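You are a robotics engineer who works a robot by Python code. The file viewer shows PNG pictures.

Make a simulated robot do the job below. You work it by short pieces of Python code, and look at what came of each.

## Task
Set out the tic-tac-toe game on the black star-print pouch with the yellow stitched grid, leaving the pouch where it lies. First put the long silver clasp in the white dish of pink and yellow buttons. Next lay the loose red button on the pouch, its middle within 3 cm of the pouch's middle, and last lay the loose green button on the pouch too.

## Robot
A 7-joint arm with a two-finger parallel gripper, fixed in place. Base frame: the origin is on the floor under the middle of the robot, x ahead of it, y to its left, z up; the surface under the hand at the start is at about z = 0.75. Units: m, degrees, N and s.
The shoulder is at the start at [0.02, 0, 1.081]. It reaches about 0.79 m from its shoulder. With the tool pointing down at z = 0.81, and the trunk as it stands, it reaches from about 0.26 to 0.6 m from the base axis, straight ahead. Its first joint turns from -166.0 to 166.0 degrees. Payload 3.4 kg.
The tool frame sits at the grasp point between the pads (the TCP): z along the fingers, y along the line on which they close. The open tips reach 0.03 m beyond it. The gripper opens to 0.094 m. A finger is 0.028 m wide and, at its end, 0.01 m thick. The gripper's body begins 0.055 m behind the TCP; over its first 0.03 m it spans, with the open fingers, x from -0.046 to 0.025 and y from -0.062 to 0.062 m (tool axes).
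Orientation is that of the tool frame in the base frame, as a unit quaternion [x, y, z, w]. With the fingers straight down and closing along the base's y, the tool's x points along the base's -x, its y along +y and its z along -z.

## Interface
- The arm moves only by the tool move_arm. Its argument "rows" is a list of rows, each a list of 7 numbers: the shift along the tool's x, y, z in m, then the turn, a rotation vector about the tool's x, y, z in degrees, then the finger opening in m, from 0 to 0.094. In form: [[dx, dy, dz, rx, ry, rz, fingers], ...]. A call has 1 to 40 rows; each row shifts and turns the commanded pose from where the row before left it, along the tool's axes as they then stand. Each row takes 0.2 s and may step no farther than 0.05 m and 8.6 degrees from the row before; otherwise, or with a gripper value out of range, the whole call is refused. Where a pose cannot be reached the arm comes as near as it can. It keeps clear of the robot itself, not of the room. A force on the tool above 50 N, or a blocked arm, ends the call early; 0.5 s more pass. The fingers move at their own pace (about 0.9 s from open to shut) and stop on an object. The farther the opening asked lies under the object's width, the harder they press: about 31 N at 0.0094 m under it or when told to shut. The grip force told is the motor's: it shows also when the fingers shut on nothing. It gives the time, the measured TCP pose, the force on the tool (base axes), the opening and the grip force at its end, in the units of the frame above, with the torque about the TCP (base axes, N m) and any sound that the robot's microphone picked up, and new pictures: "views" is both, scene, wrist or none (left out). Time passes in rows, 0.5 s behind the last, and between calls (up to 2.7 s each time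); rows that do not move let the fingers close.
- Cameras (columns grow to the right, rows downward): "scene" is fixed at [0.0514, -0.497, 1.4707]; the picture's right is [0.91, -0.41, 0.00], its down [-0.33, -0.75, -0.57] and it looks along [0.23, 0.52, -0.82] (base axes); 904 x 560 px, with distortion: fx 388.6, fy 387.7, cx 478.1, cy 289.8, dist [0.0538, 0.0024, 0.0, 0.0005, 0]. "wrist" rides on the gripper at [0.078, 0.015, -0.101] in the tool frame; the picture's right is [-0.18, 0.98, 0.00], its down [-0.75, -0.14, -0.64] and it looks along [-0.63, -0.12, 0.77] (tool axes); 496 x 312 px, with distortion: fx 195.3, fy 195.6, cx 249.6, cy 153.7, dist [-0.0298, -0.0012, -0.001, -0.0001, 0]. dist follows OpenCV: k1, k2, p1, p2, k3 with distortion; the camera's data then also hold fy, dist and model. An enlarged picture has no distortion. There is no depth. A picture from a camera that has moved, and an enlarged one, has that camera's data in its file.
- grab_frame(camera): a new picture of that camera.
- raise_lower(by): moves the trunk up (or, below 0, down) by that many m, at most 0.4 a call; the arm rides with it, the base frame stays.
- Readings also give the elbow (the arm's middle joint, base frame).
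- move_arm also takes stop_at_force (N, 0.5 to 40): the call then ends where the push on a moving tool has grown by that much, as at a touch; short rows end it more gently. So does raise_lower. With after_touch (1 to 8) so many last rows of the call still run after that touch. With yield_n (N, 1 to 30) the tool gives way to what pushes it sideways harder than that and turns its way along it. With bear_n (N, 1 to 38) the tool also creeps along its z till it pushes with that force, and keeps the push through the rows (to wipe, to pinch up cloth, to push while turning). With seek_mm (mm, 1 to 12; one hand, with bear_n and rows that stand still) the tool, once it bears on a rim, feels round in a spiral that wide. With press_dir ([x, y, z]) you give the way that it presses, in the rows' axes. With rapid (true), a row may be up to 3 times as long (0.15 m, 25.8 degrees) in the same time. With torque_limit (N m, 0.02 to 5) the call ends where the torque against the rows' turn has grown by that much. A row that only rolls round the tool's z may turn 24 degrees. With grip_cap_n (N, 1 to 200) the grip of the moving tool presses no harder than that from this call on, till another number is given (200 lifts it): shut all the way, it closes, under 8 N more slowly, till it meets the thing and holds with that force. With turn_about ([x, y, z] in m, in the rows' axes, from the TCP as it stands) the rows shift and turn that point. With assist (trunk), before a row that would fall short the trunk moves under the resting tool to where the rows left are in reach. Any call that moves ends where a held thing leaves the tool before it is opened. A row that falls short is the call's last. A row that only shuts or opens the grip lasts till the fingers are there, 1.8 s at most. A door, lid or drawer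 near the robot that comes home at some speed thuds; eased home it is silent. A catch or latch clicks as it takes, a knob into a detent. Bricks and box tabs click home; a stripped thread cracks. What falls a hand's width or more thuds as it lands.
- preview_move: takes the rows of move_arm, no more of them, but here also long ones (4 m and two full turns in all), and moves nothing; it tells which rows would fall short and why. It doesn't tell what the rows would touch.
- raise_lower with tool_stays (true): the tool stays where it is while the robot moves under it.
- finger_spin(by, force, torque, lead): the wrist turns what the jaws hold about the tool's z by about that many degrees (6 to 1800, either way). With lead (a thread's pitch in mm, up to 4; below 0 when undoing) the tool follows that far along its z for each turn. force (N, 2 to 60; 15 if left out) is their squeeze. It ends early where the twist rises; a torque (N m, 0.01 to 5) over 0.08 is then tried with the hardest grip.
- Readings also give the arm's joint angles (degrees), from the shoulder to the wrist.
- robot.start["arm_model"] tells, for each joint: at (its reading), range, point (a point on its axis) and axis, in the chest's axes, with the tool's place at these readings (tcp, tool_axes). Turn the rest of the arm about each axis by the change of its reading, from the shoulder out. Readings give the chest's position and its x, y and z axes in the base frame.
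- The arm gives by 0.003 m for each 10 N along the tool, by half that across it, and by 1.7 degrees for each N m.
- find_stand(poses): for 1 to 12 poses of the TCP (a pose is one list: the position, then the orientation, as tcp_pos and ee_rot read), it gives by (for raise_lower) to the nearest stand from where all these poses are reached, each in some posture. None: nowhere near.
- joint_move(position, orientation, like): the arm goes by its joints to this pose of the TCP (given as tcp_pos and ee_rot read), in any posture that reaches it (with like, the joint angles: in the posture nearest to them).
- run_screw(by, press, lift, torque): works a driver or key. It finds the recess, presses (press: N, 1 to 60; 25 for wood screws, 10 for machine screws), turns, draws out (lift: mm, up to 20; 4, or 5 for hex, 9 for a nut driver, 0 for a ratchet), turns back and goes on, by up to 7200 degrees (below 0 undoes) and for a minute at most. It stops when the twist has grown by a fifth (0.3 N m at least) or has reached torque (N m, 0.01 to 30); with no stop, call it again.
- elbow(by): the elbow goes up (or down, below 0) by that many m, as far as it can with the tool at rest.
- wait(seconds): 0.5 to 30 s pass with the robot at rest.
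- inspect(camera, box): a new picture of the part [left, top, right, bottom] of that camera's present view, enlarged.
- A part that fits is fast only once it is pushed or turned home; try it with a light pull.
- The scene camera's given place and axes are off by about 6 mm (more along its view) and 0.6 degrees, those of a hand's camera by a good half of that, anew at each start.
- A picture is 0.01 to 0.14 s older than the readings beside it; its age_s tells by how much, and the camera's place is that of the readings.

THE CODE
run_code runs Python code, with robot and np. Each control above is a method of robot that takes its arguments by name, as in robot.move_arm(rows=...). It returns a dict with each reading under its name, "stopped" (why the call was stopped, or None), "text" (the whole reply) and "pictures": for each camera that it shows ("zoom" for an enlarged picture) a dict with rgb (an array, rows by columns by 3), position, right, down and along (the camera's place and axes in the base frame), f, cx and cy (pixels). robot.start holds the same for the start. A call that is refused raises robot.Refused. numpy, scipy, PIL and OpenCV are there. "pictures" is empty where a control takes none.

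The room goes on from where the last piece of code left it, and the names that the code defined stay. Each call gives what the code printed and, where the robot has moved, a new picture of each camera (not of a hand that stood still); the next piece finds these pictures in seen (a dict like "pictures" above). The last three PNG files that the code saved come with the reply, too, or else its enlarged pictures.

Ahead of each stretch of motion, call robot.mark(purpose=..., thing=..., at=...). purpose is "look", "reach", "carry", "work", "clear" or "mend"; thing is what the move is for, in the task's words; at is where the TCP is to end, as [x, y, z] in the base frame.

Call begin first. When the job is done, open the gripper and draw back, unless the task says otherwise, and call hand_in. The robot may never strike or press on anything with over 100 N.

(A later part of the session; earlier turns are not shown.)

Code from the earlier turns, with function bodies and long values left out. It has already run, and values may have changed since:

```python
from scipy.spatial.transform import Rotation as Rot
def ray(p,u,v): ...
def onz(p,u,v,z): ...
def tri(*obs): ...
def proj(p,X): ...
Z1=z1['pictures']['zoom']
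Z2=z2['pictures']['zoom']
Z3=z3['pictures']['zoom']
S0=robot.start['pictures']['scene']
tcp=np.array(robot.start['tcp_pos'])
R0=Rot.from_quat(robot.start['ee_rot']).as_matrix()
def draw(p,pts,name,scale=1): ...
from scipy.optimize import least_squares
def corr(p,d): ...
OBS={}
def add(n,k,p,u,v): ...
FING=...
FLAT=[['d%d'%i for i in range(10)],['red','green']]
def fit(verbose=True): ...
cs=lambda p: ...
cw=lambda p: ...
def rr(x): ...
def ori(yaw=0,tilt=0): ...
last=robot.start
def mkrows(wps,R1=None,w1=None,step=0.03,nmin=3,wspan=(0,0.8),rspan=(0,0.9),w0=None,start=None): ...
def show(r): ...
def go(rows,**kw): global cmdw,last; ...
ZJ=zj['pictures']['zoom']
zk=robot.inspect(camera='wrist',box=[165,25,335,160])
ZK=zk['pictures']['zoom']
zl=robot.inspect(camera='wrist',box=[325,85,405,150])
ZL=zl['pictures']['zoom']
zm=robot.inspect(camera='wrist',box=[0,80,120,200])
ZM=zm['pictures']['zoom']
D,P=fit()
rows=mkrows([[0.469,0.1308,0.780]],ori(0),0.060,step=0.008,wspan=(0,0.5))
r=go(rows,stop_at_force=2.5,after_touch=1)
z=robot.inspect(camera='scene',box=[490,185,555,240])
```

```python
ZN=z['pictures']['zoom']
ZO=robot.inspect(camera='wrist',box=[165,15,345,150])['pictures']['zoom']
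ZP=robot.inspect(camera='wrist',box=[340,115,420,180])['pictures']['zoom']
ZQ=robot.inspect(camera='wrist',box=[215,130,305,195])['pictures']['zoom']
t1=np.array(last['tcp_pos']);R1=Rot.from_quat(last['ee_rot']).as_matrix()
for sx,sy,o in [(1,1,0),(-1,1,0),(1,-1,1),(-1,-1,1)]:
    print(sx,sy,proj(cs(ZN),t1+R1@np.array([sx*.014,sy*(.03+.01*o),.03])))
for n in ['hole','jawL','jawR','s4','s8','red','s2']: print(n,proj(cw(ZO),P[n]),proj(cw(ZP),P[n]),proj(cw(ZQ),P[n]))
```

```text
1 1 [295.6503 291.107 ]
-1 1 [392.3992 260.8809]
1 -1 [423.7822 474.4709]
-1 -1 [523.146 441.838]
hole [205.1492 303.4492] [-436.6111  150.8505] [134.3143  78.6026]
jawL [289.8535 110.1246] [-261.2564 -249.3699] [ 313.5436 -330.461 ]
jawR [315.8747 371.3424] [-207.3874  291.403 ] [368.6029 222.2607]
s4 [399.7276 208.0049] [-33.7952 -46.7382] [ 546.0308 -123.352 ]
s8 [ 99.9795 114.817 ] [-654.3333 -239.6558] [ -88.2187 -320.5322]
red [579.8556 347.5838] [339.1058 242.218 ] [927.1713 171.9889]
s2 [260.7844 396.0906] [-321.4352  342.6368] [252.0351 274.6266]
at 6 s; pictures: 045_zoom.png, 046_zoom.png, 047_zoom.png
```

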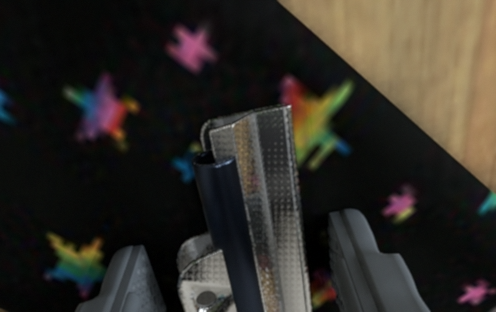

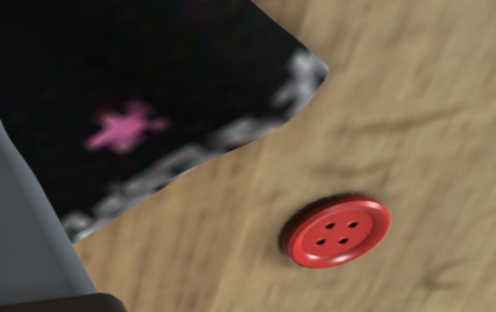

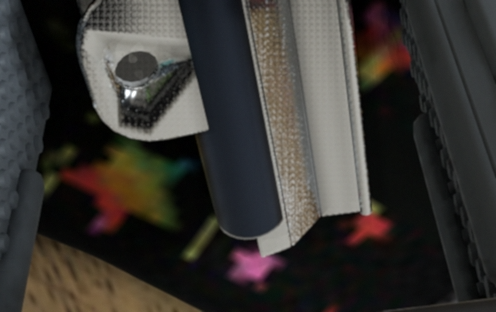

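```python
add('red','w',ZP,337.5,231.5);add('hole','w',ZQ,136,67);add('jawR','w',ZQ,369,214);add('s2','w',ZQ,254,266);add('s5','w',ZQ,369,229)
add('jawL','w',ZO,291,105);add('s4','w',ZO,400,203);add('s8','w',ZO,100,112)
add('green','s',ZN,734,77)
FING2=[('s',ZN,t1,R1,.03,(1,1,0),(302,277)),('s',ZN,t1,R1,.03,(1,-1,1),(429,462)),('s',ZN,t1,R1,.03,(-1,-1,1),(531,429))]
def fit(verbose=True):
    names=list(OBS)
    X0=[tri(*[(p,u,v) for k,p,u,v in OBS[n]])[0] for n in names]
    FF=[(k,p,tcp,R0,.047,s_,uv) for k,p,s_,uv in FING]+FING2
    def res(x):
        D={'s':x[:6],'w':x[6:12]};tl,hw=x[12:14]
        r=list(x[:6]/np.array([.006,.006,.009,.0105,.0105,.0105]))+list(x[6:12]/np.array([.0035,.0035,.005,.006,.006,.006]))+[tl/.001,hw/.001]
        P=dict(zip(names,x[14:].reshape(-1,3)))
        cache={}
        def cp(k,p):
            if id(p) not in cache: cache[id(p)]=corr(p,D[k])
            return cache[id(p)]
        for n in names:
            for k,p,u,v in OBS[n]:
                sig=max(1.0,p['f']*(0.0006 if k=='s' else 0.002))
                r+=list((proj(cp(k,p),P[n])-[u,v])/sig)
        for k,p,t_,R_,hwid,(sx,sy,o),uv in FF:
            X=t_+R_@np.array([sx*(.014+hw),sy*(hwid+.01*o),.03+tl])
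            r+=list((proj(cp(k,p),X)-uv)/(4))
        for g in FLAT:
            zz=np.array([P[n][2] for n in g]);r+=list((zz-zz.mean())/0.0005)
        return np.array(r)
    s=least_squares(res,np.r_[np.zeros(14),np.ravel(X0)],x_scale=0.001)
    x=s.x;P=dict(zip(names,x[14:].reshape(-1,3)))
    C=np.linalg.inv(s.jac.T@s.jac);sd=np.sqrt(np.diag(C))
    if verbose:
        print('cost',s.cost,len(s.fun),'scene',x[:3],np.degrees(x[3:6]),'wrist',x[6:9],np.degrees(x[9:12]),x[12:14])
        for i,n in enumerate(names): print(n,P[n],sd[14+3*i:17+3*i])
    return {'s':x[:6],'w':x[6:12]},P
D,P=fit()
s=least_squares(rr,[.46,-.11,.77,.055]);print('rim',s.x,np.std(s.fun))
```

```text
cost 49.11262531166773 222 scene [ 0.0054 -0.0121  0.0006] [-0.3025  0.9215 -0.1862] wrist [-0.0005 -0.0045  0.0002] [ 0.2331 -0.304   0.005 ] [-0.0002 -0.0001]
d0 [ 0.4505 -0.0811  0.755 ] [0.0007 0.0007 0.0013]
d1 [ 0.4748 -0.087   0.7549] [0.0007 0.0007 0.0013]
d2 [ 0.4878 -0.1083  0.7548] [0.0007 0.0008 0.0013]
d3 [ 0.4293 -0.0941  0.755 ] [0.0007 0.0007 0.0013]
d4 [ 0.4644 -0.1077  0.7548] [0.0007 0.0008 0.0013]
d5 [ 0.447  -0.1187  0.7548] [0.0007 0.0008 0.0013]
d6 [ 0.4821 -0.1322  0.7548] [0.0008 0.0008 0.0013]
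d7 [ 0.4236 -0.118   0.7549] [0.0007 0.0008 0.0013]
d8 [ 0.4369 -0.1394  0.7546] [0.0009 0.0008 0.0013]
d9 [ 0.4612 -0.1452  0.7549] [0.0008 0.0008 0.0013]
red [0.5279 0.2564 0.7503] [0.001  0.0007 0.0014]
green [0.5952 0.1831 0.7505] [0.001  0.0008 0.0014]
pentip [0.6021 0.1479 0.753 ] [0.0011 0.0006 0.0015]
c3 [0.4433 0.0136 0.75  ] [0.0007 0.0007 0.0015]
c4 [0.3519 0.1065 0.7507] [0.0006 0.0007 0.0014]
ry [0.4489 0.416  0.773 ] [0.0018 0.0023 0.0031]
rok [0.4604 0.4426 0.7734] [0.0021 0.0029 0.0035]
r9 [0.4879 0.4669 0.7725] [0.0025 0.0034 0.0038]
hole [0.4693 0.119  0.7645] [0.0006 0.0004 0.0013]
jawL [0.4188 0.153  0.7539] [0.0005 0.0004 0.0014]
jawR [0.5192 0.1527 0.7539] [0.0008 0.0004 0.0014]
s1 [0.4943 0.2119 0.7515] [0.0009 0.0007 0.0017]
s2 [0.5333 0.1283 0.7513] [0.0008 0.0004 0.0013]
s3 [0.4947 0.183  0.7507] [0.0009 0.0008 0.0016]
s4 [0.4533 0.1831 0.7523] [0.0007 0.0005 0.0015]
s5 [0.5272 0.1527 0.75  ] [0.0009 0.0005 0.0014]
s6 [0.4041 0.0737 0.7509] [0.0005 0.0005 0.0013]
s7 [0.4578 0.0755 0.7513] [0.0006 0.0005 0.0013]
s8 [0.4117 0.1018 0.7505] [0.0004 0.0004 0.0013]
rim [ 0.4562 -0.1131  0.7652  0.0642] 0.000819158077057278
at 6 s; pictures: none, as the robot has not moved
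```

```python
r=go([[-0.001,0.0008,-0.001,0,0,0,0.056],[0,0,0,0,0,0,0.0]],grip_cap_n=15)
z=robot.inspect(camera='wrist',box=[190,55,320,195])
z=robot.inspect(camera='scene',box=[490,185,555,240])
```

```text
{'stopped': None, 'time': 7.6, 'tcp_pos': [0.4689, 0.1324, 0.7825], 'ee_rot': [0.0, 1.0, 0.0, -0.003], 'ft_force': [0.1, 0.2, 0.3], 'width': 0.0434, 'grip_force': 15.5, 'joint angles': [-17.9, 64.0, -3.5, 84.9, -3.7, 31.2, 18.2]}
at 8 s; pictures: scene, wrist, 049_zoom.png, 050_zoom.png
```

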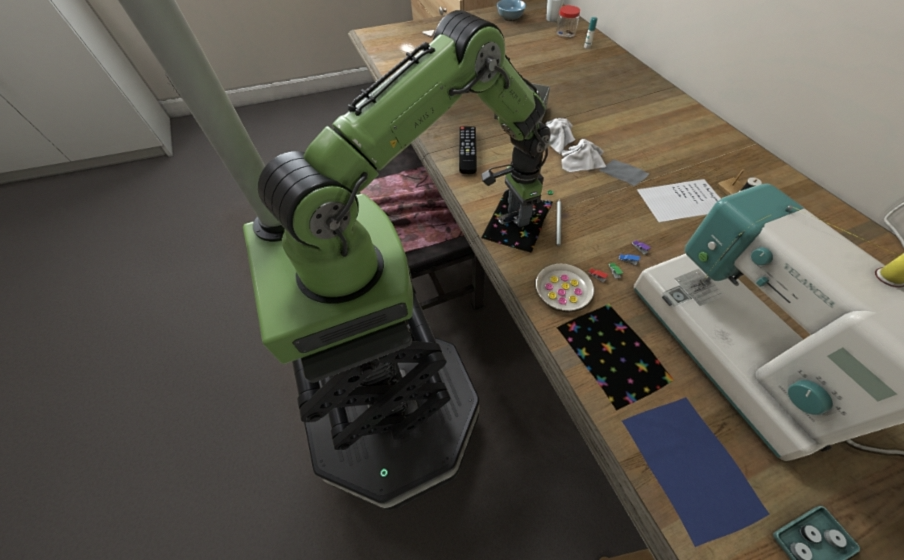

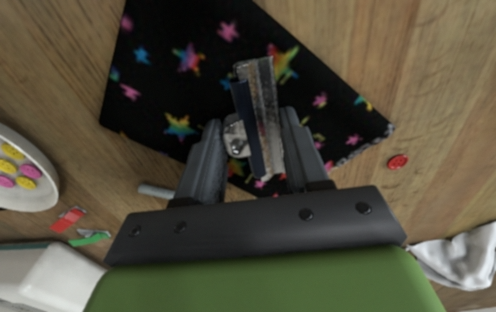

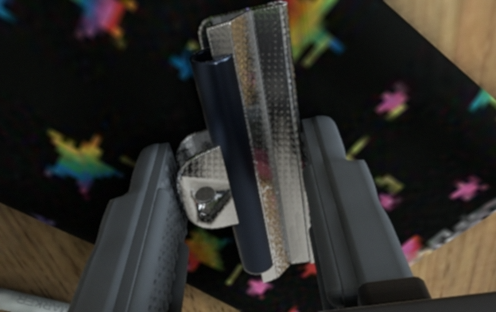

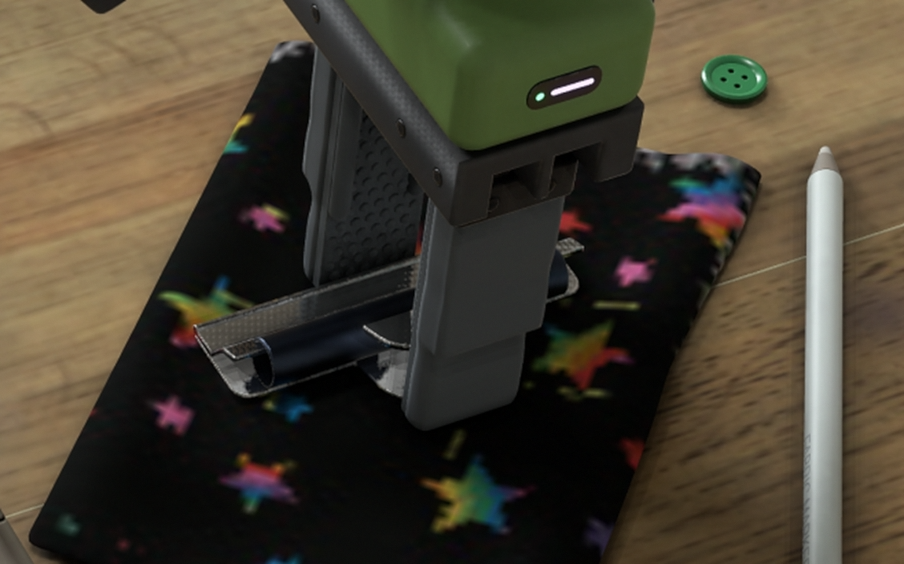

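```python
robot.mark(purpose='carry',thing='long silver clasp',at=[0.456,-0.122,0.786])
r=go(mkrows([[0.4689,0.130,0.812]],None,0.0,step=0.012))
z=robot.inspect(camera='wrist',box=[190,55,320,195]);ZR=z['pictures']['zoom']
z=robot.inspect(camera='scene',box=[485,180,560,255]);ZS=z['pictures']['zoom']
```

```text
{'stopped': None, 'time': 8.6, 'tcp_pos': [0.4692, 0.1283, 0.8134], 'ee_rot': [0.0, 1.0, 0.0, -0.002], 'ft_force': [-0.2, -0.4, -1.0], 'width': 0.0436, 'grip_force': 14.9, 'joint angles': [-17.7, 59.6, -3.7, 86.8, -3.8, 33.7, 17.8]}
at 9 s; pictures: scene, wrist, 053_zoom.png, 054_zoom.png
```

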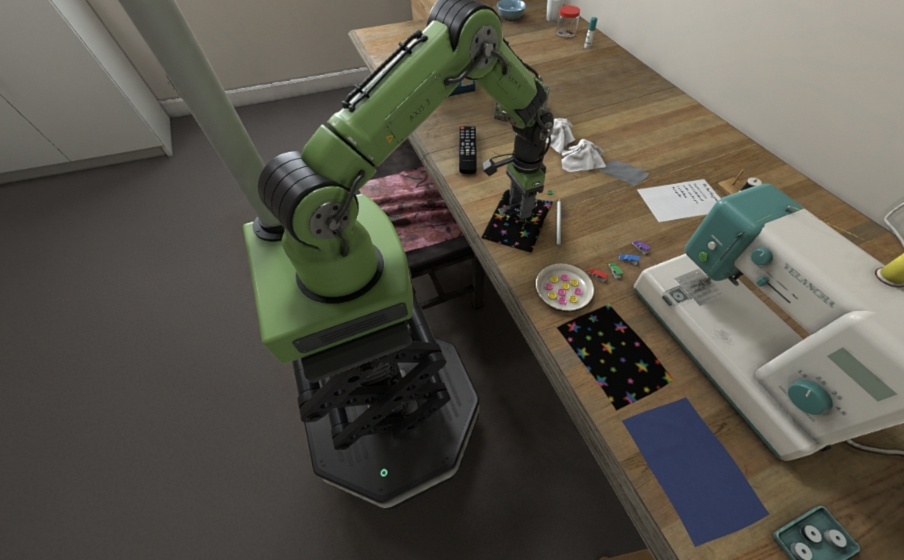

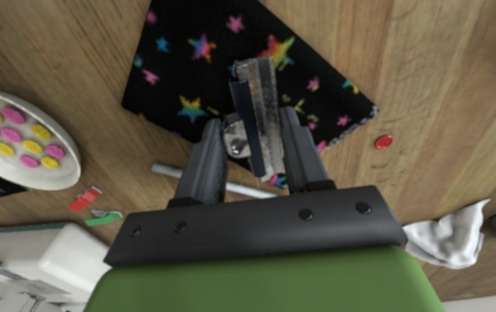

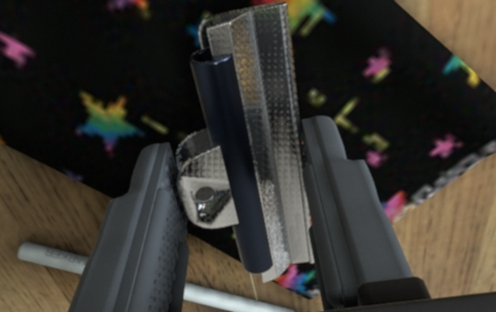

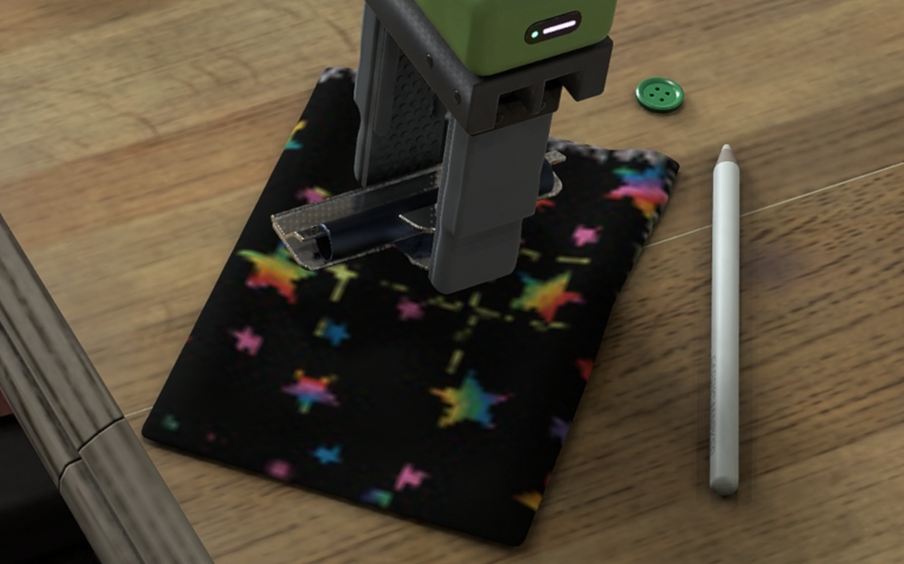

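```python
print(onz(cs(S0),635,285,0.80),onz(cs(S0),686,250,0.95),onz(cs(S0),715,280,0.9))
r=go(mkrows([[0.464,0.03,0.828],[0.458,-0.095,0.820],[0.4563,-0.1205,0.806]],ori(0),0.0,step=0.035))
ZT=robot.inspect(camera='wrist',box=[150,35,350,215])['pictures']['zoom']
ZU=robot.inspect(camera='scene',box=[525,245,610,320])['pictures']['zoom']
```

```text
[ 0.5757 -0.1895  0.8   ] [ 0.5902 -0.2296  0.95  ] [ 0.6382 -0.2827  0.9   ]
{'stopped': None, 'time': 11.3, 'tcp_pos': [0.4558, -0.121, 0.8034], 'ee_rot': [0.003, 1.0, -0.002, 0.001], 'ft_force': [0.4, -0.4, -1.0], 'width': 0.0436, 'grip_force': 14.7, 'joint angles': [8.1, 60.0, -15.0, 91.2, -14.5, 28.6, -8.2]}
at 11 s; pictures: scene, wrist, 057_zoom.png, 058_zoom.png
```

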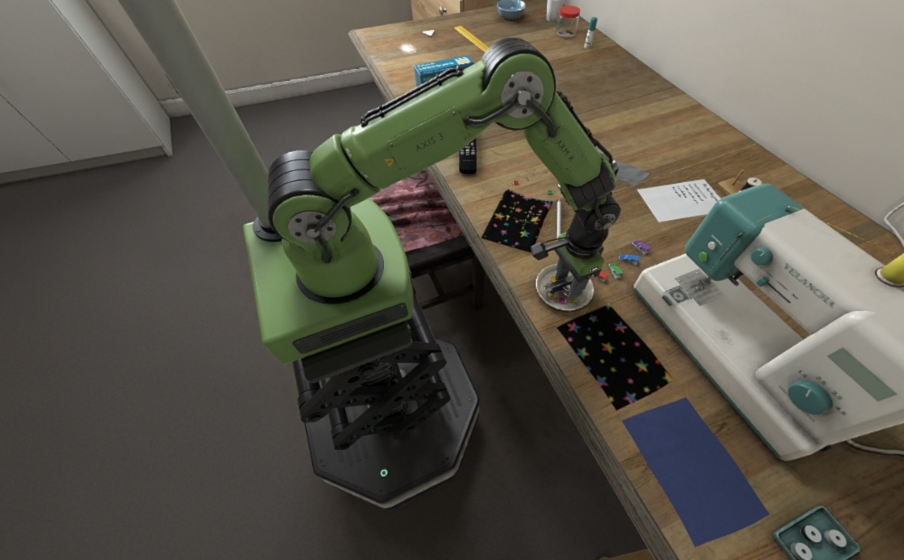

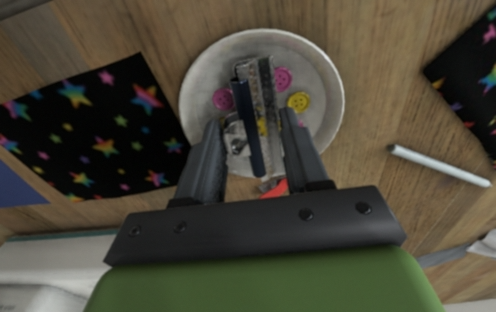

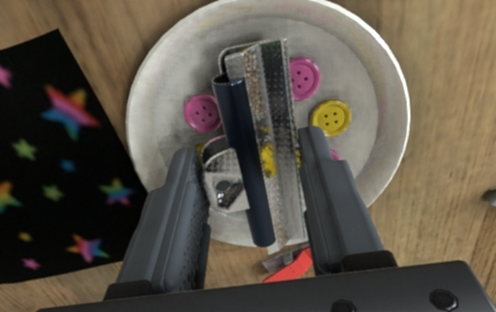

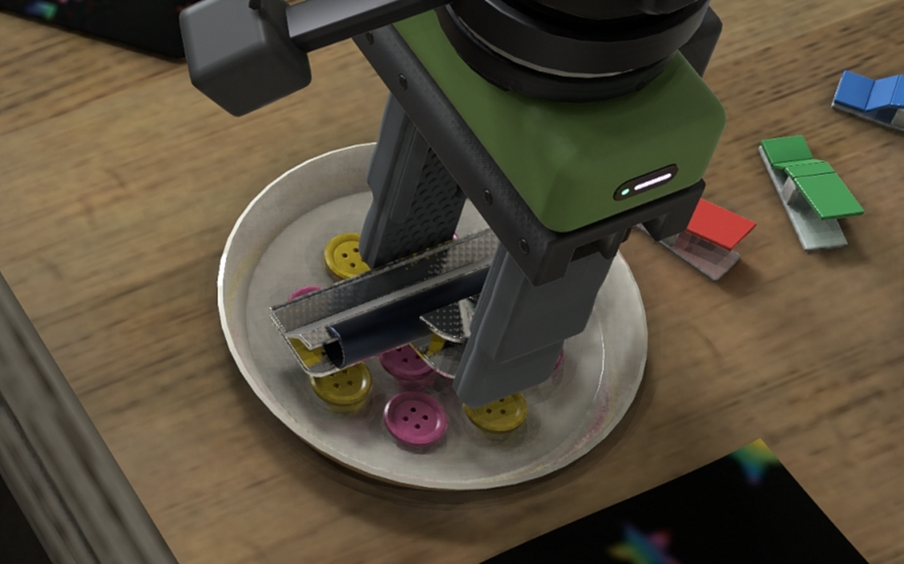

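```python
rimT=[(126,125),(133,80),(160,35),(200,8),(340,5),(380,38),(404,80),(410,120),(400,165),(375,200),(240,245),(140,180)]
for zz in (.763,.765):
    F=np.array([onz(cw(ZT),*uv,zz) for uv in rimT]);s2=least_squares(lambda x:np.linalg.norm(F[:,:2]-x[:2],axis=1)-x[2],[.46,-.11,.06]);print('rim',zz,s2.x,np.std(s2.fun))
zt=last['tcp_pos'][2]
print('jawL',onz(cw(ZT),286,39,zt-.0285),'jawR',onz(cw(ZT),308,241,zt-.0285),'lowL',onz(cw(ZT),222,50,zt-.031))
print('jawL tri',tri((cw(ZT),286,39),(cs(ZU),270,308)),'lowL',tri((cw(ZT),222,50),(cs(ZU),312,375)))
print('d0',tri((cw(ZT),331,118),(cs(Z3),228,277)),'d3',tri((cw(ZT),301,78),(cs(Z3),199,318)),'d8',tri((cw(ZT),203,113),(cs(Z3),274,398)))
```

```text
rim 0.763 [ 0.4574 -0.1138  0.0655] 0.0003242453727478675
rim 0.765 [ 0.4562 -0.1137  0.0646] 0.0003195551930007933
jawL [ 0.4067 -0.0991  0.7749] jawR [ 0.509  -0.0994  0.7749] lowL [ 0.4066 -0.1221  0.7724]
jawL tri (array([ 0.4066, -0.0992,  0.776 ]), [0.00013702506489045066, 0.00013702506489041223]) lowL (array([ 0.4075, -0.1225,  0.7715]), [0.0007044110677777147, 0.0007044110677775426])
d0 (array([ 0.4496, -0.0816,  0.7559]), [0.0004236096901629228, 0.0004236096901629266]) d3 (array([ 0.4292, -0.0936,  0.7541]), [0.00041645010432149487, 0.00041645010432137235]) d8 (array([ 0.4362, -0.1398,  0.755 ]), [0.0003897658874603335, 0.0003897658874602461])
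at 11 s; pictures: none, as the robot has not moved
```

```python
p=np.array(last['tcp_pos'])
rows=mkrows([p+[-0.0007,-0.0015,-0.008],p+[-0.001,-0.002,-0.0205]],None,0.0,step=0.004)
r=go(rows,stop_at_force=2.0)
ZT2=robot.inspect(camera='wrist',box=[150,35,350,215])['pictures']['zoom']
ZU2=robot.inspect(camera='scene',box=[525,245,610,320])['pictures']['zoom']
```

```text
{'stopped': "stopped in row 7: the force on the tool changed by as much as was asked; the commanded pose now lies on the row's line, as far along as the tool got", 'time': 13.2, 'tcp_pos': [0.4545, -0.1207, 0.7883], 'ee_rot': [0.003, 1.0, -0.002, 0.001], 'ft_force': [0.4, -0.6, 1.0], 'width': 0.0436, 'grip_force': 15.2, 'joint angles': [8.4, 62.0, -14.8, 90.9, -14.4, 26.9, -8.4]}
at 13 s; pictures: scene, wrist, 061_zoom.png, 062_zoom.png
```

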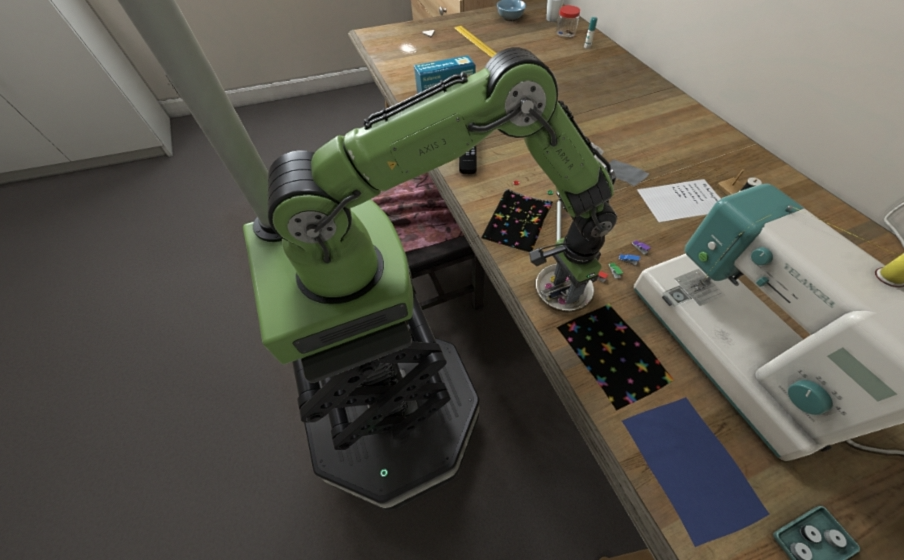

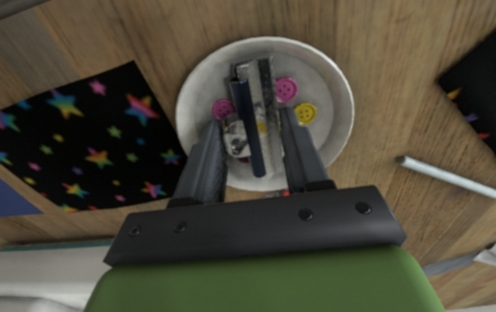

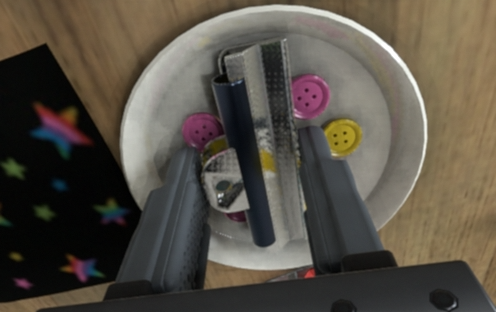

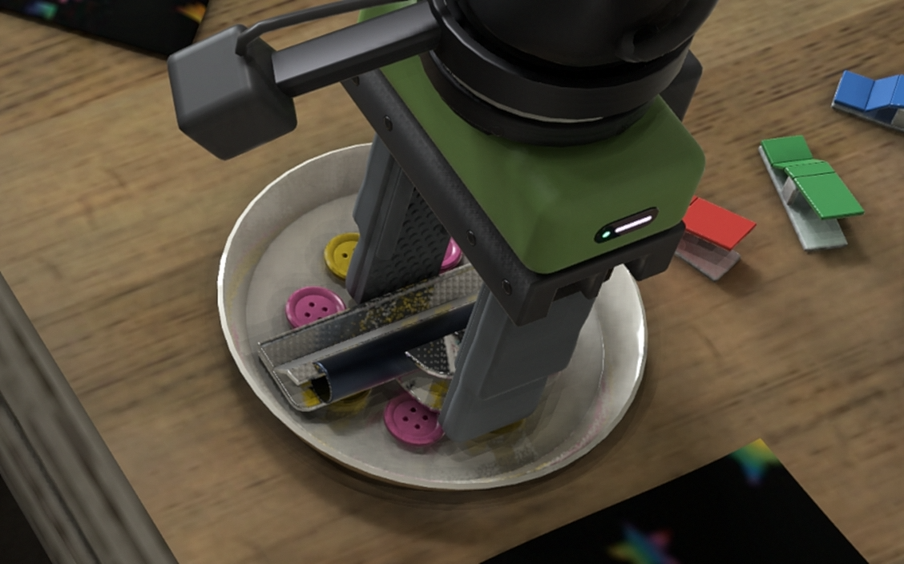

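```python
robot.mark(purpose='clear',thing='long silver clasp',at=[0.4545,-0.1207,0.828])
p=np.array(last['tcp_pos'])
rows=[[0,0,0,0,0,0,0.054]]+mkrows([p+[0,0,0.04]],None,0.054,step=0.016,w0=0.054)
r=go(rows)
ZU3=robot.inspect(camera='scene',box=[525,245,610,320])['pictures']['zoom']
ZV=robot.inspect(camera='scene',box=[475,172,570,260])['pictures']['zoom']
def grasp_pose(b,yaw,tilt,ztab,off=0.005,h=0.0):
    # TCP such that the fingers' lowest corner is h above the table and the button's middle is 'off' from that corner
    R=ori(yaw,-tilt);rad=np.array([np.cos(np.radians(yaw)),np.sin(np.radians(yaw)),0])
    corner=np.array([b[0],b[1],ztab+h])-rad*off
    return corner-R.apply([0.014,0,0.03]),R
for b,yaw,tl in [(P['red'],26.7,(0,3,5,7)),(P['green'],17.7,(10,12,14,16))]:
    for t in tl:
        g,R=grasp_pose(b,yaw,t,0.748)
        rows=mkrows([g+[0,0,0.04],g+[0,0,-0.003]],R,0.03,step=0.045)
        print(t,g,R.apply([0,0,1]),robot.preview_move(rows=rows)['text'])
```

```text
{'stopped': None, 'time': 15.2, 'tcp_pos': [0.4532, -0.1229, 0.8294], 'ee_rot': [0.002, 1.0, 0.001, 0.001], 'ft_force': [0.1, 0.4, -0.2], 'width': 0.0543, 'grip_force': 0.1, 'joint angles': [8.5, 56.3, -15.2, 92.8, -15.0, 30.8, -8.9]}
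0 [0.5359 0.2604 0.778 ] [ 0.  0. -1.] every row is in reach
3 [0.5345 0.2597 0.7787] [ 0.0468  0.0235 -0.9986] every row is in reach
5 [0.5335 0.2592 0.7791] [ 0.0779  0.0392 -0.9962] every row is in reach
7 [0.5325 0.2587 0.7795] [ 0.1089  0.0548 -0.9925] every row is in reach
10 [0.5986 0.1842 0.78  ] [ 0.1654  0.0528 -0.9848] every row is in reach
12 [0.5975 0.1838 0.7803] [ 0.1981  0.0632 -0.9781] every row is in reach
14 [0.5964 0.1835 0.7805] [ 0.2305  0.0736 -0.9703] every row is in reach
16 [0.5953 0.1831 0.7807] [ 0.2626  0.0838 -0.9613] every row is in reach
at 15 s; pictures: scene, wrist, 065_zoom.png, 066_zoom.png
```

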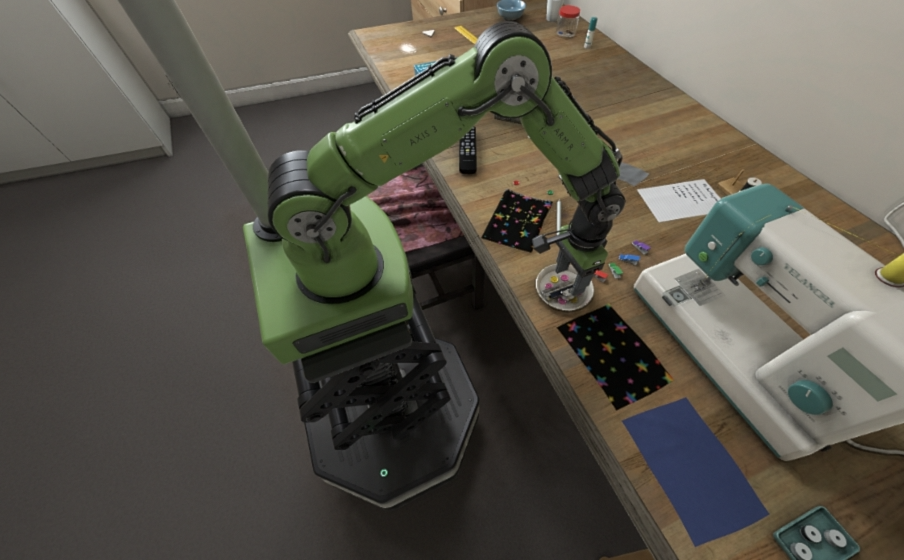

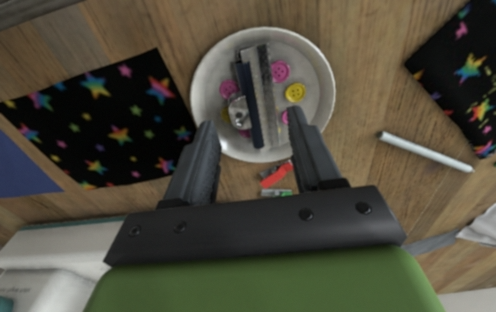

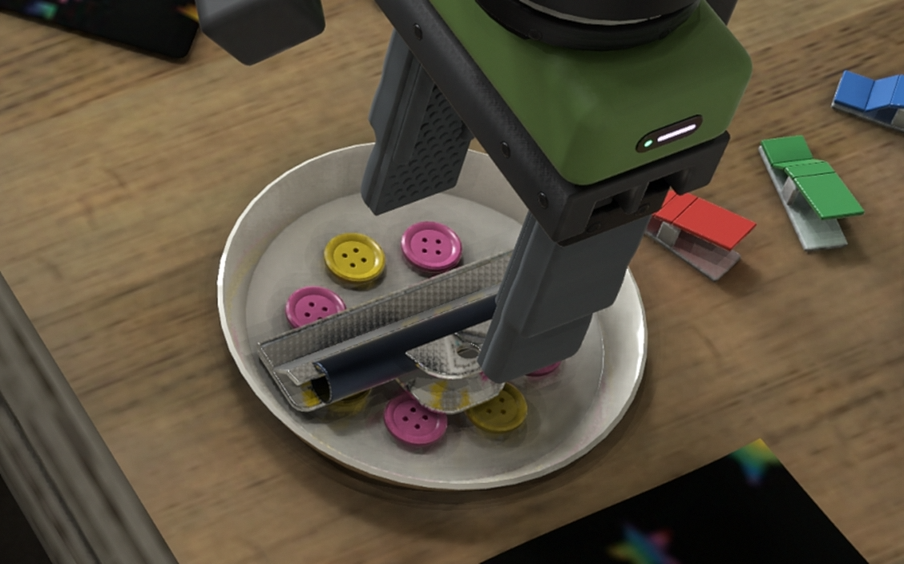

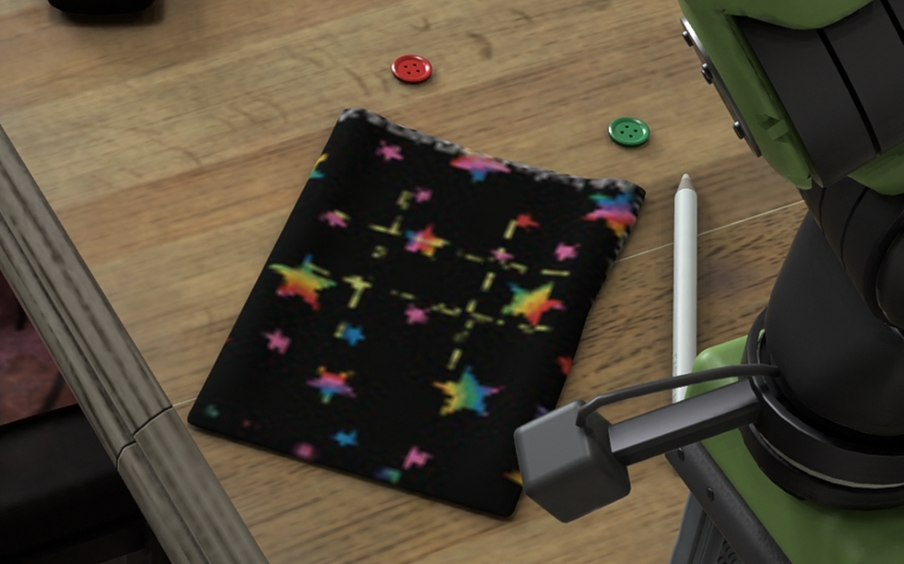

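```python
C4=np.array([onz(cs(ZV),*uv,.7505) for uv in [(346,108),(646,189),(511,518),(188,422)]]);MID=C4.mean(0);print(C4,MID)
G4=np.array([onz(cs(ZV),*uv,.751) for uv in [(388,232),(497,262),(474,316),(358,287)]]);print(G4,G4.mean(0),np.linalg.norm(G4.mean(0)-MID))
gR,RR=grasp_pose(P['red'],25,5,0.748,off=0.007)
print(gR)
robot.mark(purpose='reach',thing='loose red button',at=list(map(float,gR)))
rows=mkrows([[0.488,0.06,0.845],gR+[-0.008,-0.03,0.045],gR+[0,0,0.018]],RR,0.034,step=0.042)
print(robot.preview_move(rows=rows)['text'])
r=go(rows)
ZW=robot.inspect(camera='wrist',box=[205,80,305,160])['pictures']['zoom']
ZX=robot.inspect(camera='scene',box=[495,155,545,200])['pictures']['zoom']
```

```text
[[0.49   0.2446 0.7505]
 [0.5835 0.1489 0.7505]
 [0.4435 0.0127 0.7505]
 [0.3514 0.1063 0.7505]] [0.4671 0.1281 0.7505]
[[0.4713 0.1688 0.751 ]
 [0.5045 0.1353 0.751 ]
 [0.4811 0.1119 0.751 ]
 [0.4455 0.1453 0.751 ]] [0.4756 0.1403 0.751 ] 0.014869554792969404
[0.5318 0.2582 0.7791]
every row is in reach
{'stopped': None, 'time': 18.5, 'tcp_pos': [0.5312, 0.26, 0.7952], 'ee_rot': [-0.217, 0.975, 0.007, 0.041], 'ft_force': [0.2, 0.0, -0.2], 'width': 0.0338, 'grip_force': 0.1, 'joint angles': [-27.3, 77.6, -1.9, 46.3, -2.2, 51.2, 3.8]}
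at 19 s; pictures: scene, wrist, 078_zoom.png, 079_zoom.png
```

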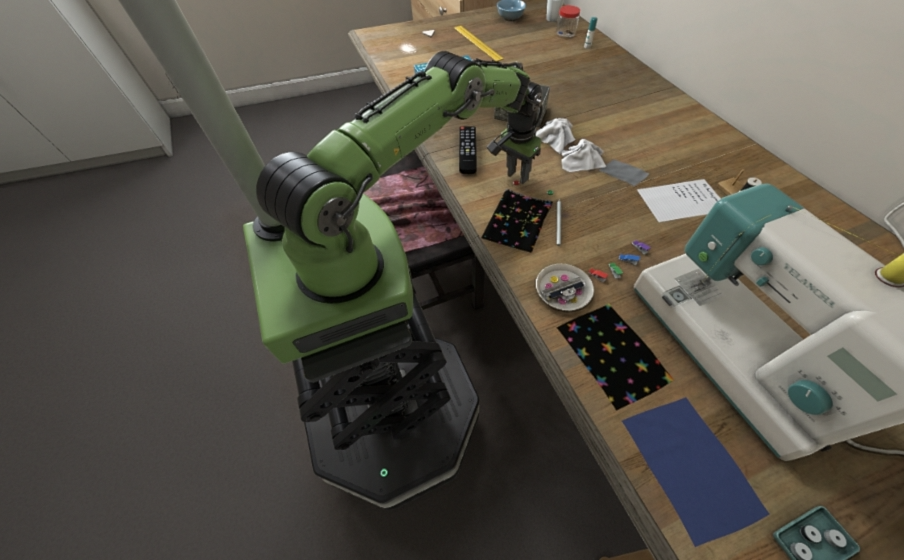

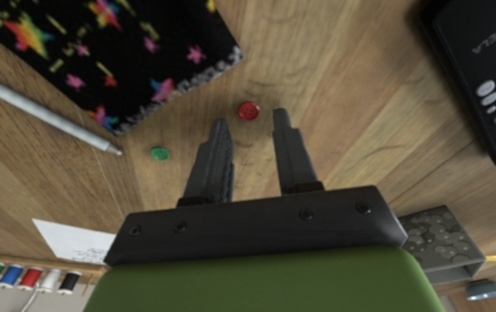

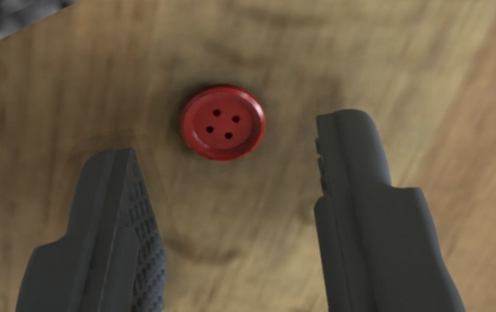

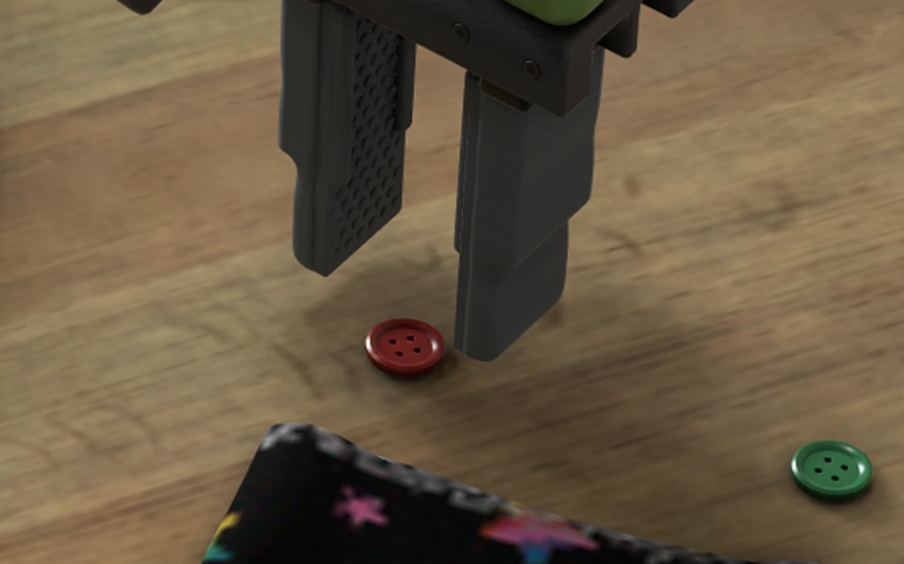

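```python
t2=np.array(last['tcp_pos']);R2=Rot.from_quat(last['ee_rot'])
b,e=tri((cw(ZW),223,124),(cs(ZX),405,346));print('red',b,e,'in tool',R2.inv().apply(b-t2))
f1,e=tri((cw(ZW),317,116),(cs(ZX),326,277));print('finger+ corner',f1,e,R2.inv().apply(f1-t2))
f2,e=tri((cw(ZW),133,148),(cs(ZX),456,349));print('finger- corner',f2,e,R2.inv().apply(f2-t2))
print('b - midcorner',b-(f1+f2)/2, ori(25).inv().apply(b-(f1+f2)/2))
print(onz(cw(ZW),223,124,.7503))
print(last['chest position'],last['trunk travel left (down, up)'])
ZY=robot.inspect(camera='wrist',box=[100,115,190,180])['pictures']['zoom']
```

```text
red [0.5289 0.2566 0.7503] [0.0005409560273616087, 0.0005409560273615937] in tool [ 0.0073 -0.0019  0.0445]
finger+ corner [0.5155 0.2714 0.7625] [0.0004900497809599869, 0.0004900497809600363] [0.0121 0.0171 0.0317]
finger- corner [0.531  0.239  0.7622] [0.0005418972230994012, 0.0005418972230995528] [ 0.0118 -0.0188  0.0322]
b - midcorner [ 0.0056  0.0014 -0.0121] [-0.0057 -0.0011  0.0121]
[0.5295 0.2566 0.7503]
[0.0027, 0.0024, 1.0806] [-0.2, 0.186]
at 19 s; pictures: 081_zoom.png
```

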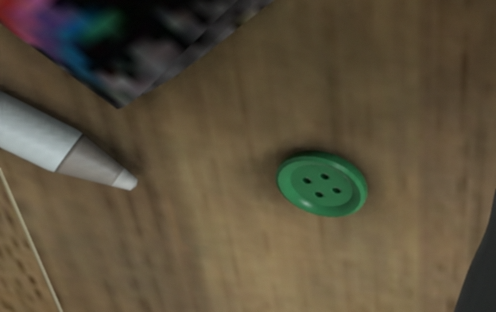

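```python
lat=ori(25).apply([0,1,0])
rows=mkrows([t2+lat*-0.0015+[0,0,-0.010],t2+lat*-0.0015+[0,0,-0.020]],None,0.030,step=0.0035,wspan=(0,0.4))
r=go(rows,stop_at_force=2.0)
ZW2=robot.inspect(camera='wrist',box=[205,80,305,160])['pictures']['zoom']
ZX2=robot.inspect(camera='scene',box=[495,155,545,200])['pictures']['zoom']
```

```text
{'stopped': "stopped in row 8: the force on the tool changed by as much as was asked; the commanded pose now lies on the row's line, as far along as the tool got", 'time': 20.6, 'tcp_pos': [0.5322, 0.2597, 0.7824], 'ee_rot': [-0.217, 0.975, 0.007, 0.041], 'ft_force': [-0.4, 0.5, 0.6], 'width': 0.0305, 'grip_force': 0.0, 'joint angles': [-27.2, 79.8, -1.9, 44.4, -2.2, 50.9, 3.7]}
at 21 s; pictures: scene, wrist, 083_zoom.png, 084_zoom.png
```

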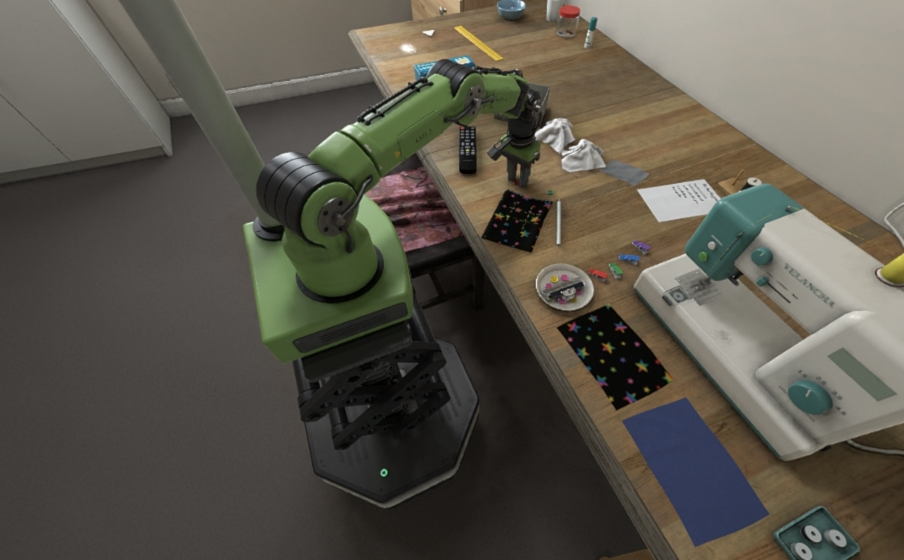

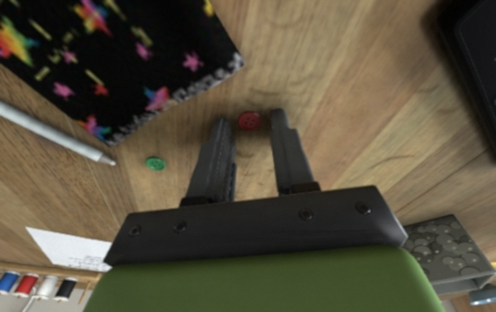

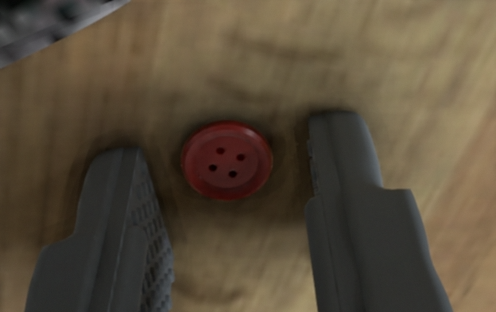

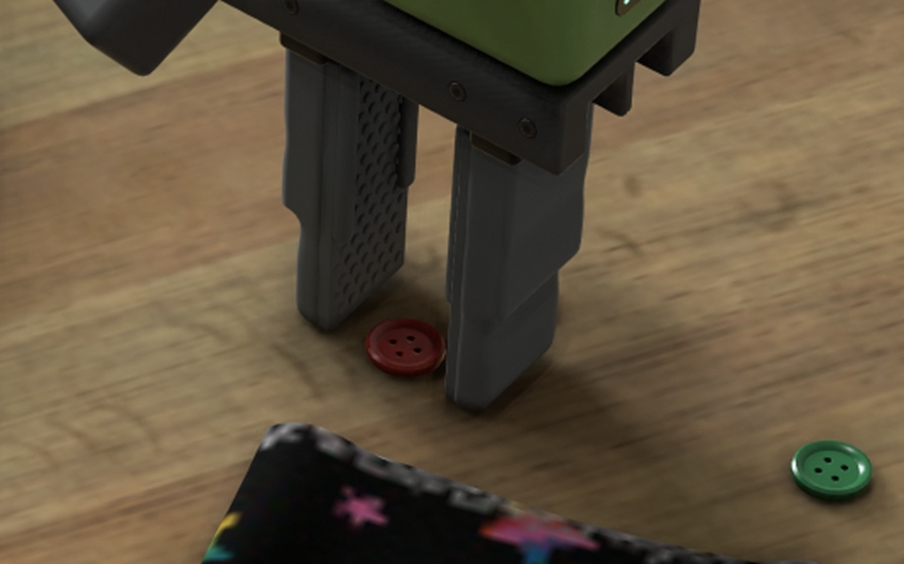

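```python
print(tri((cw(ZW2),309,118),(cs(ZX2),330,331)),tri((cw(ZW2),227,160),(cs(ZX2),405,346)))
r=go([[0,0,0,0,0,0,0.0]],grip_cap_n=8)
ZW3=robot.inspect(camera='wrist',box=[205,80,305,160])['pictures']['zoom']
ZX3=robot.inspect(camera='scene',box=[495,155,545,200])['pictures']['zoom']
```

```text
(array([0.5159, 0.2687, 0.7491]), [5.4744253865921425e-05, 5.474425386619724e-05]) (array([0.5279, 0.2559, 0.7506]), [5.162632501629424e-05, 5.162632501616762e-05])
{'stopped': None, 'time': 22.1, 'tcp_pos': [0.5326, 0.26, 0.7823], 'ee_rot': [-0.217, 0.975, 0.007, 0.041], 'ft_force': [0.3, -0.2, 0.5], 'width': 0.0172, 'grip_force': 7.4, 'joint angles': [-27.1, 80.0, -1.7, 44.0, -2.3, 51.2, 3.7]}
at 22 s; pictures: scene, wrist, 087_zoom.png, 088_zoom.png
```

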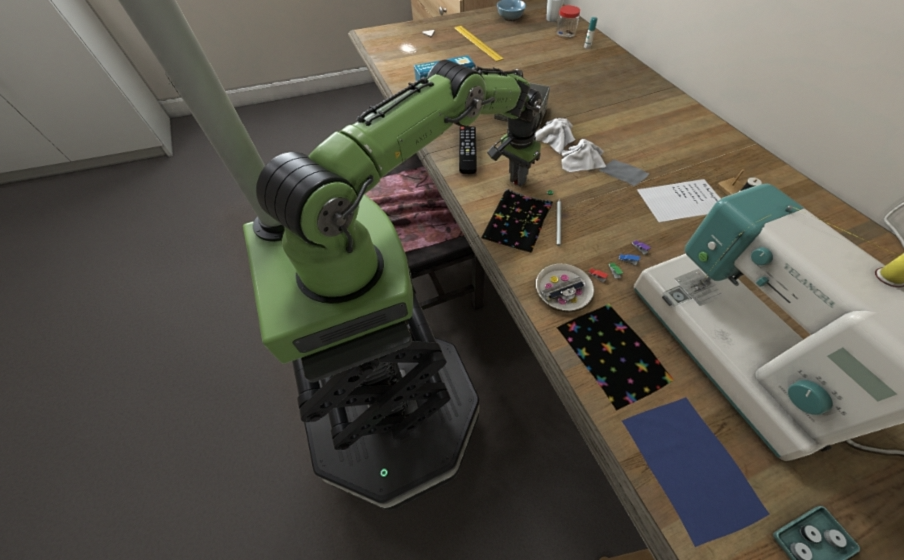

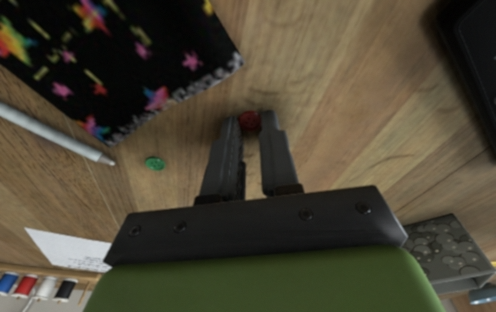

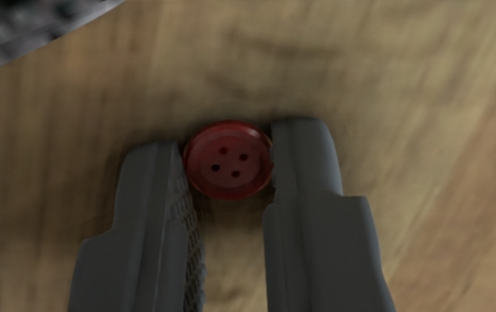

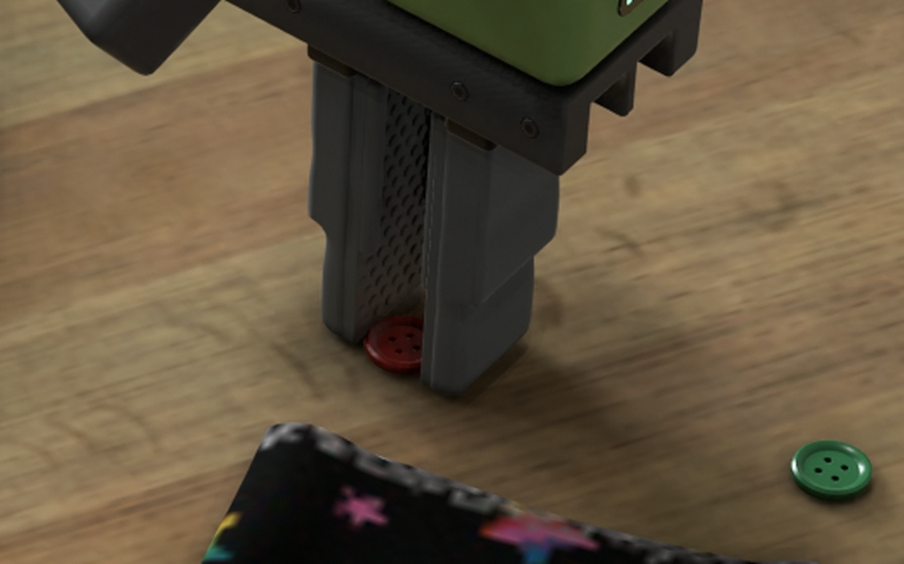

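```python
p=np.array(last['tcp_pos'])
robot.mark(purpose='carry',thing='loose red button',at=[0.4785,0.141,0.785])
rows=mkrows([p+[-0.001,-0.003,0.014],[0.506,0.20,0.812],[0.481,0.147,0.803],[0.4785,0.141,0.796]],None,0.0,step=0.02)
r=go(rows)
ZW4=robot.inspect(camera='wrist',box=[175,55,335,175])['pictures']['zoom']
ZX4=robot.inspect(camera='scene',box=[485,185,555,245])['pictures']['zoom']
```

```text
{'stopped': None, 'time': 24.9, 'tcp_pos': [0.4778, 0.1382, 0.7947], 'ee_rot': [-0.217, 0.975, 0.008, 0.042], 'ft_force': [-1.3, -0.1, -0.3], 'width': 0.0171, 'grip_force': 5.8, 'joint angles': [-19.4, 61.5, -6.3, 88.1, -6.8, 25.5, -5.3]}
at 25 s; pictures: scene, wrist, 091_zoom.png, 092_zoom.png
```

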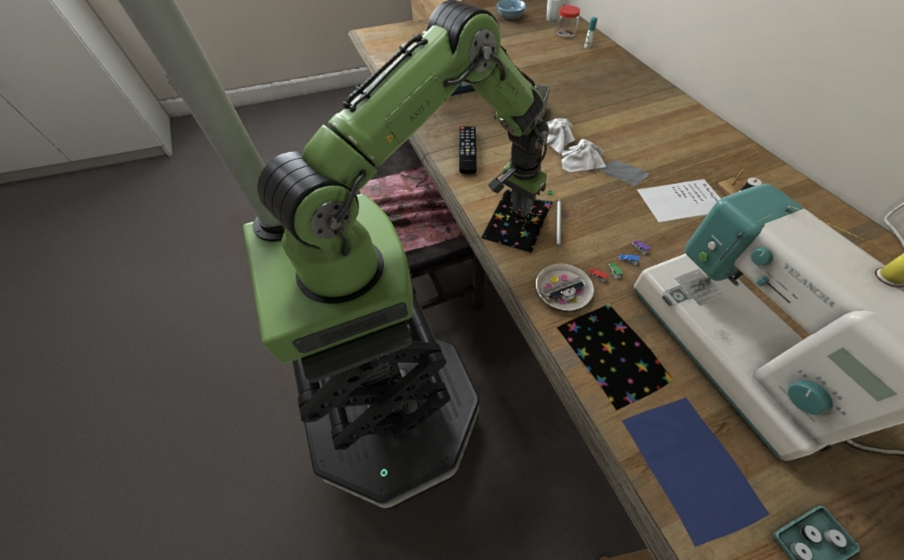

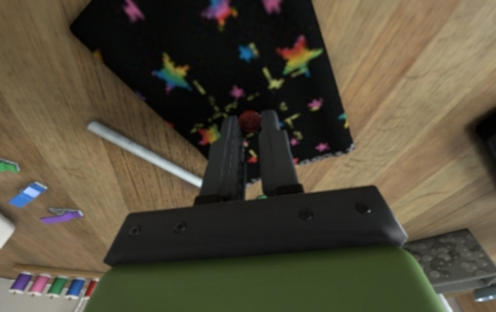

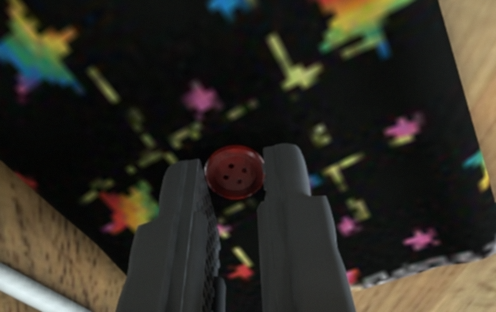

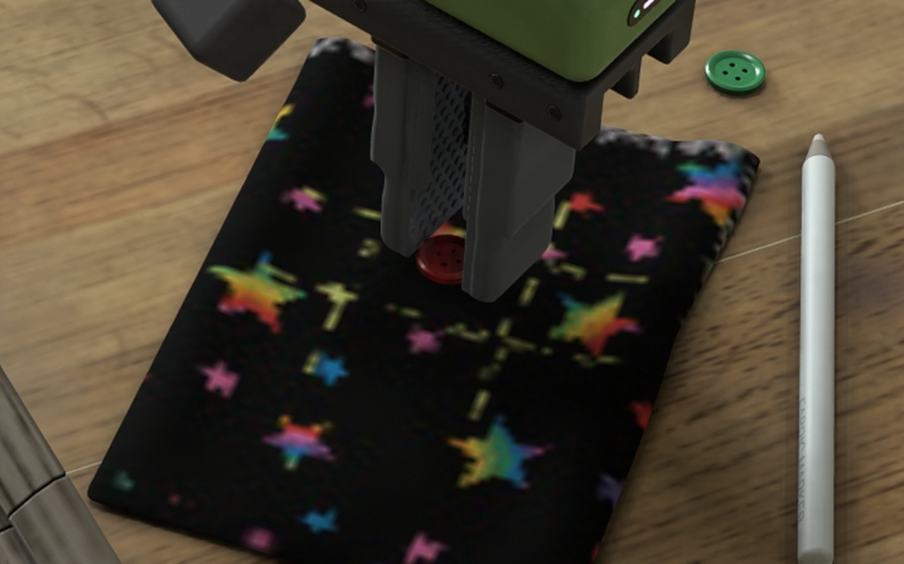

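```python
print(tri((cw(ZW4),235,172),(cs(ZX4),447,258)))
p=np.array(last['tcp_pos'])
rows=mkrows([p+[0,0.001,-0.016]],None,0.0,step=0.003)
r=go(rows,stop_at_force=1.8)
ZW5=robot.inspect(camera='wrist',box=[175,55,335,175])['pictures']['zoom']
ZX5=robot.inspect(camera='scene',box=[485,185,555,245])['pictures']['zoom']
```

```text
(array([0.4721, 0.1342, 0.7661]), [0.0001250797333438205, 0.00012507973334380736])
{'stopped': "stopped in row 8: the force on the tool changed by as much as was asked; the commanded pose now lies on the row's line, as far along as the tool got", 'time': 27.1, 'tcp_pos': [0.4787, 0.1413, 0.7817], 'ee_rot': [-0.217, 0.975, 0.007, 0.041], 'ft_force': [0.0, -0.5, 1.7], 'width': 0.0171, 'grip_force': 6.5, 'joint angles': [-19.4, 63.6, -6.1, 86.7, -6.7, 24.9, -5.1]}
at 27 s; pictures: scene, wrist, 095_zoom.png, 096_zoom.png
```

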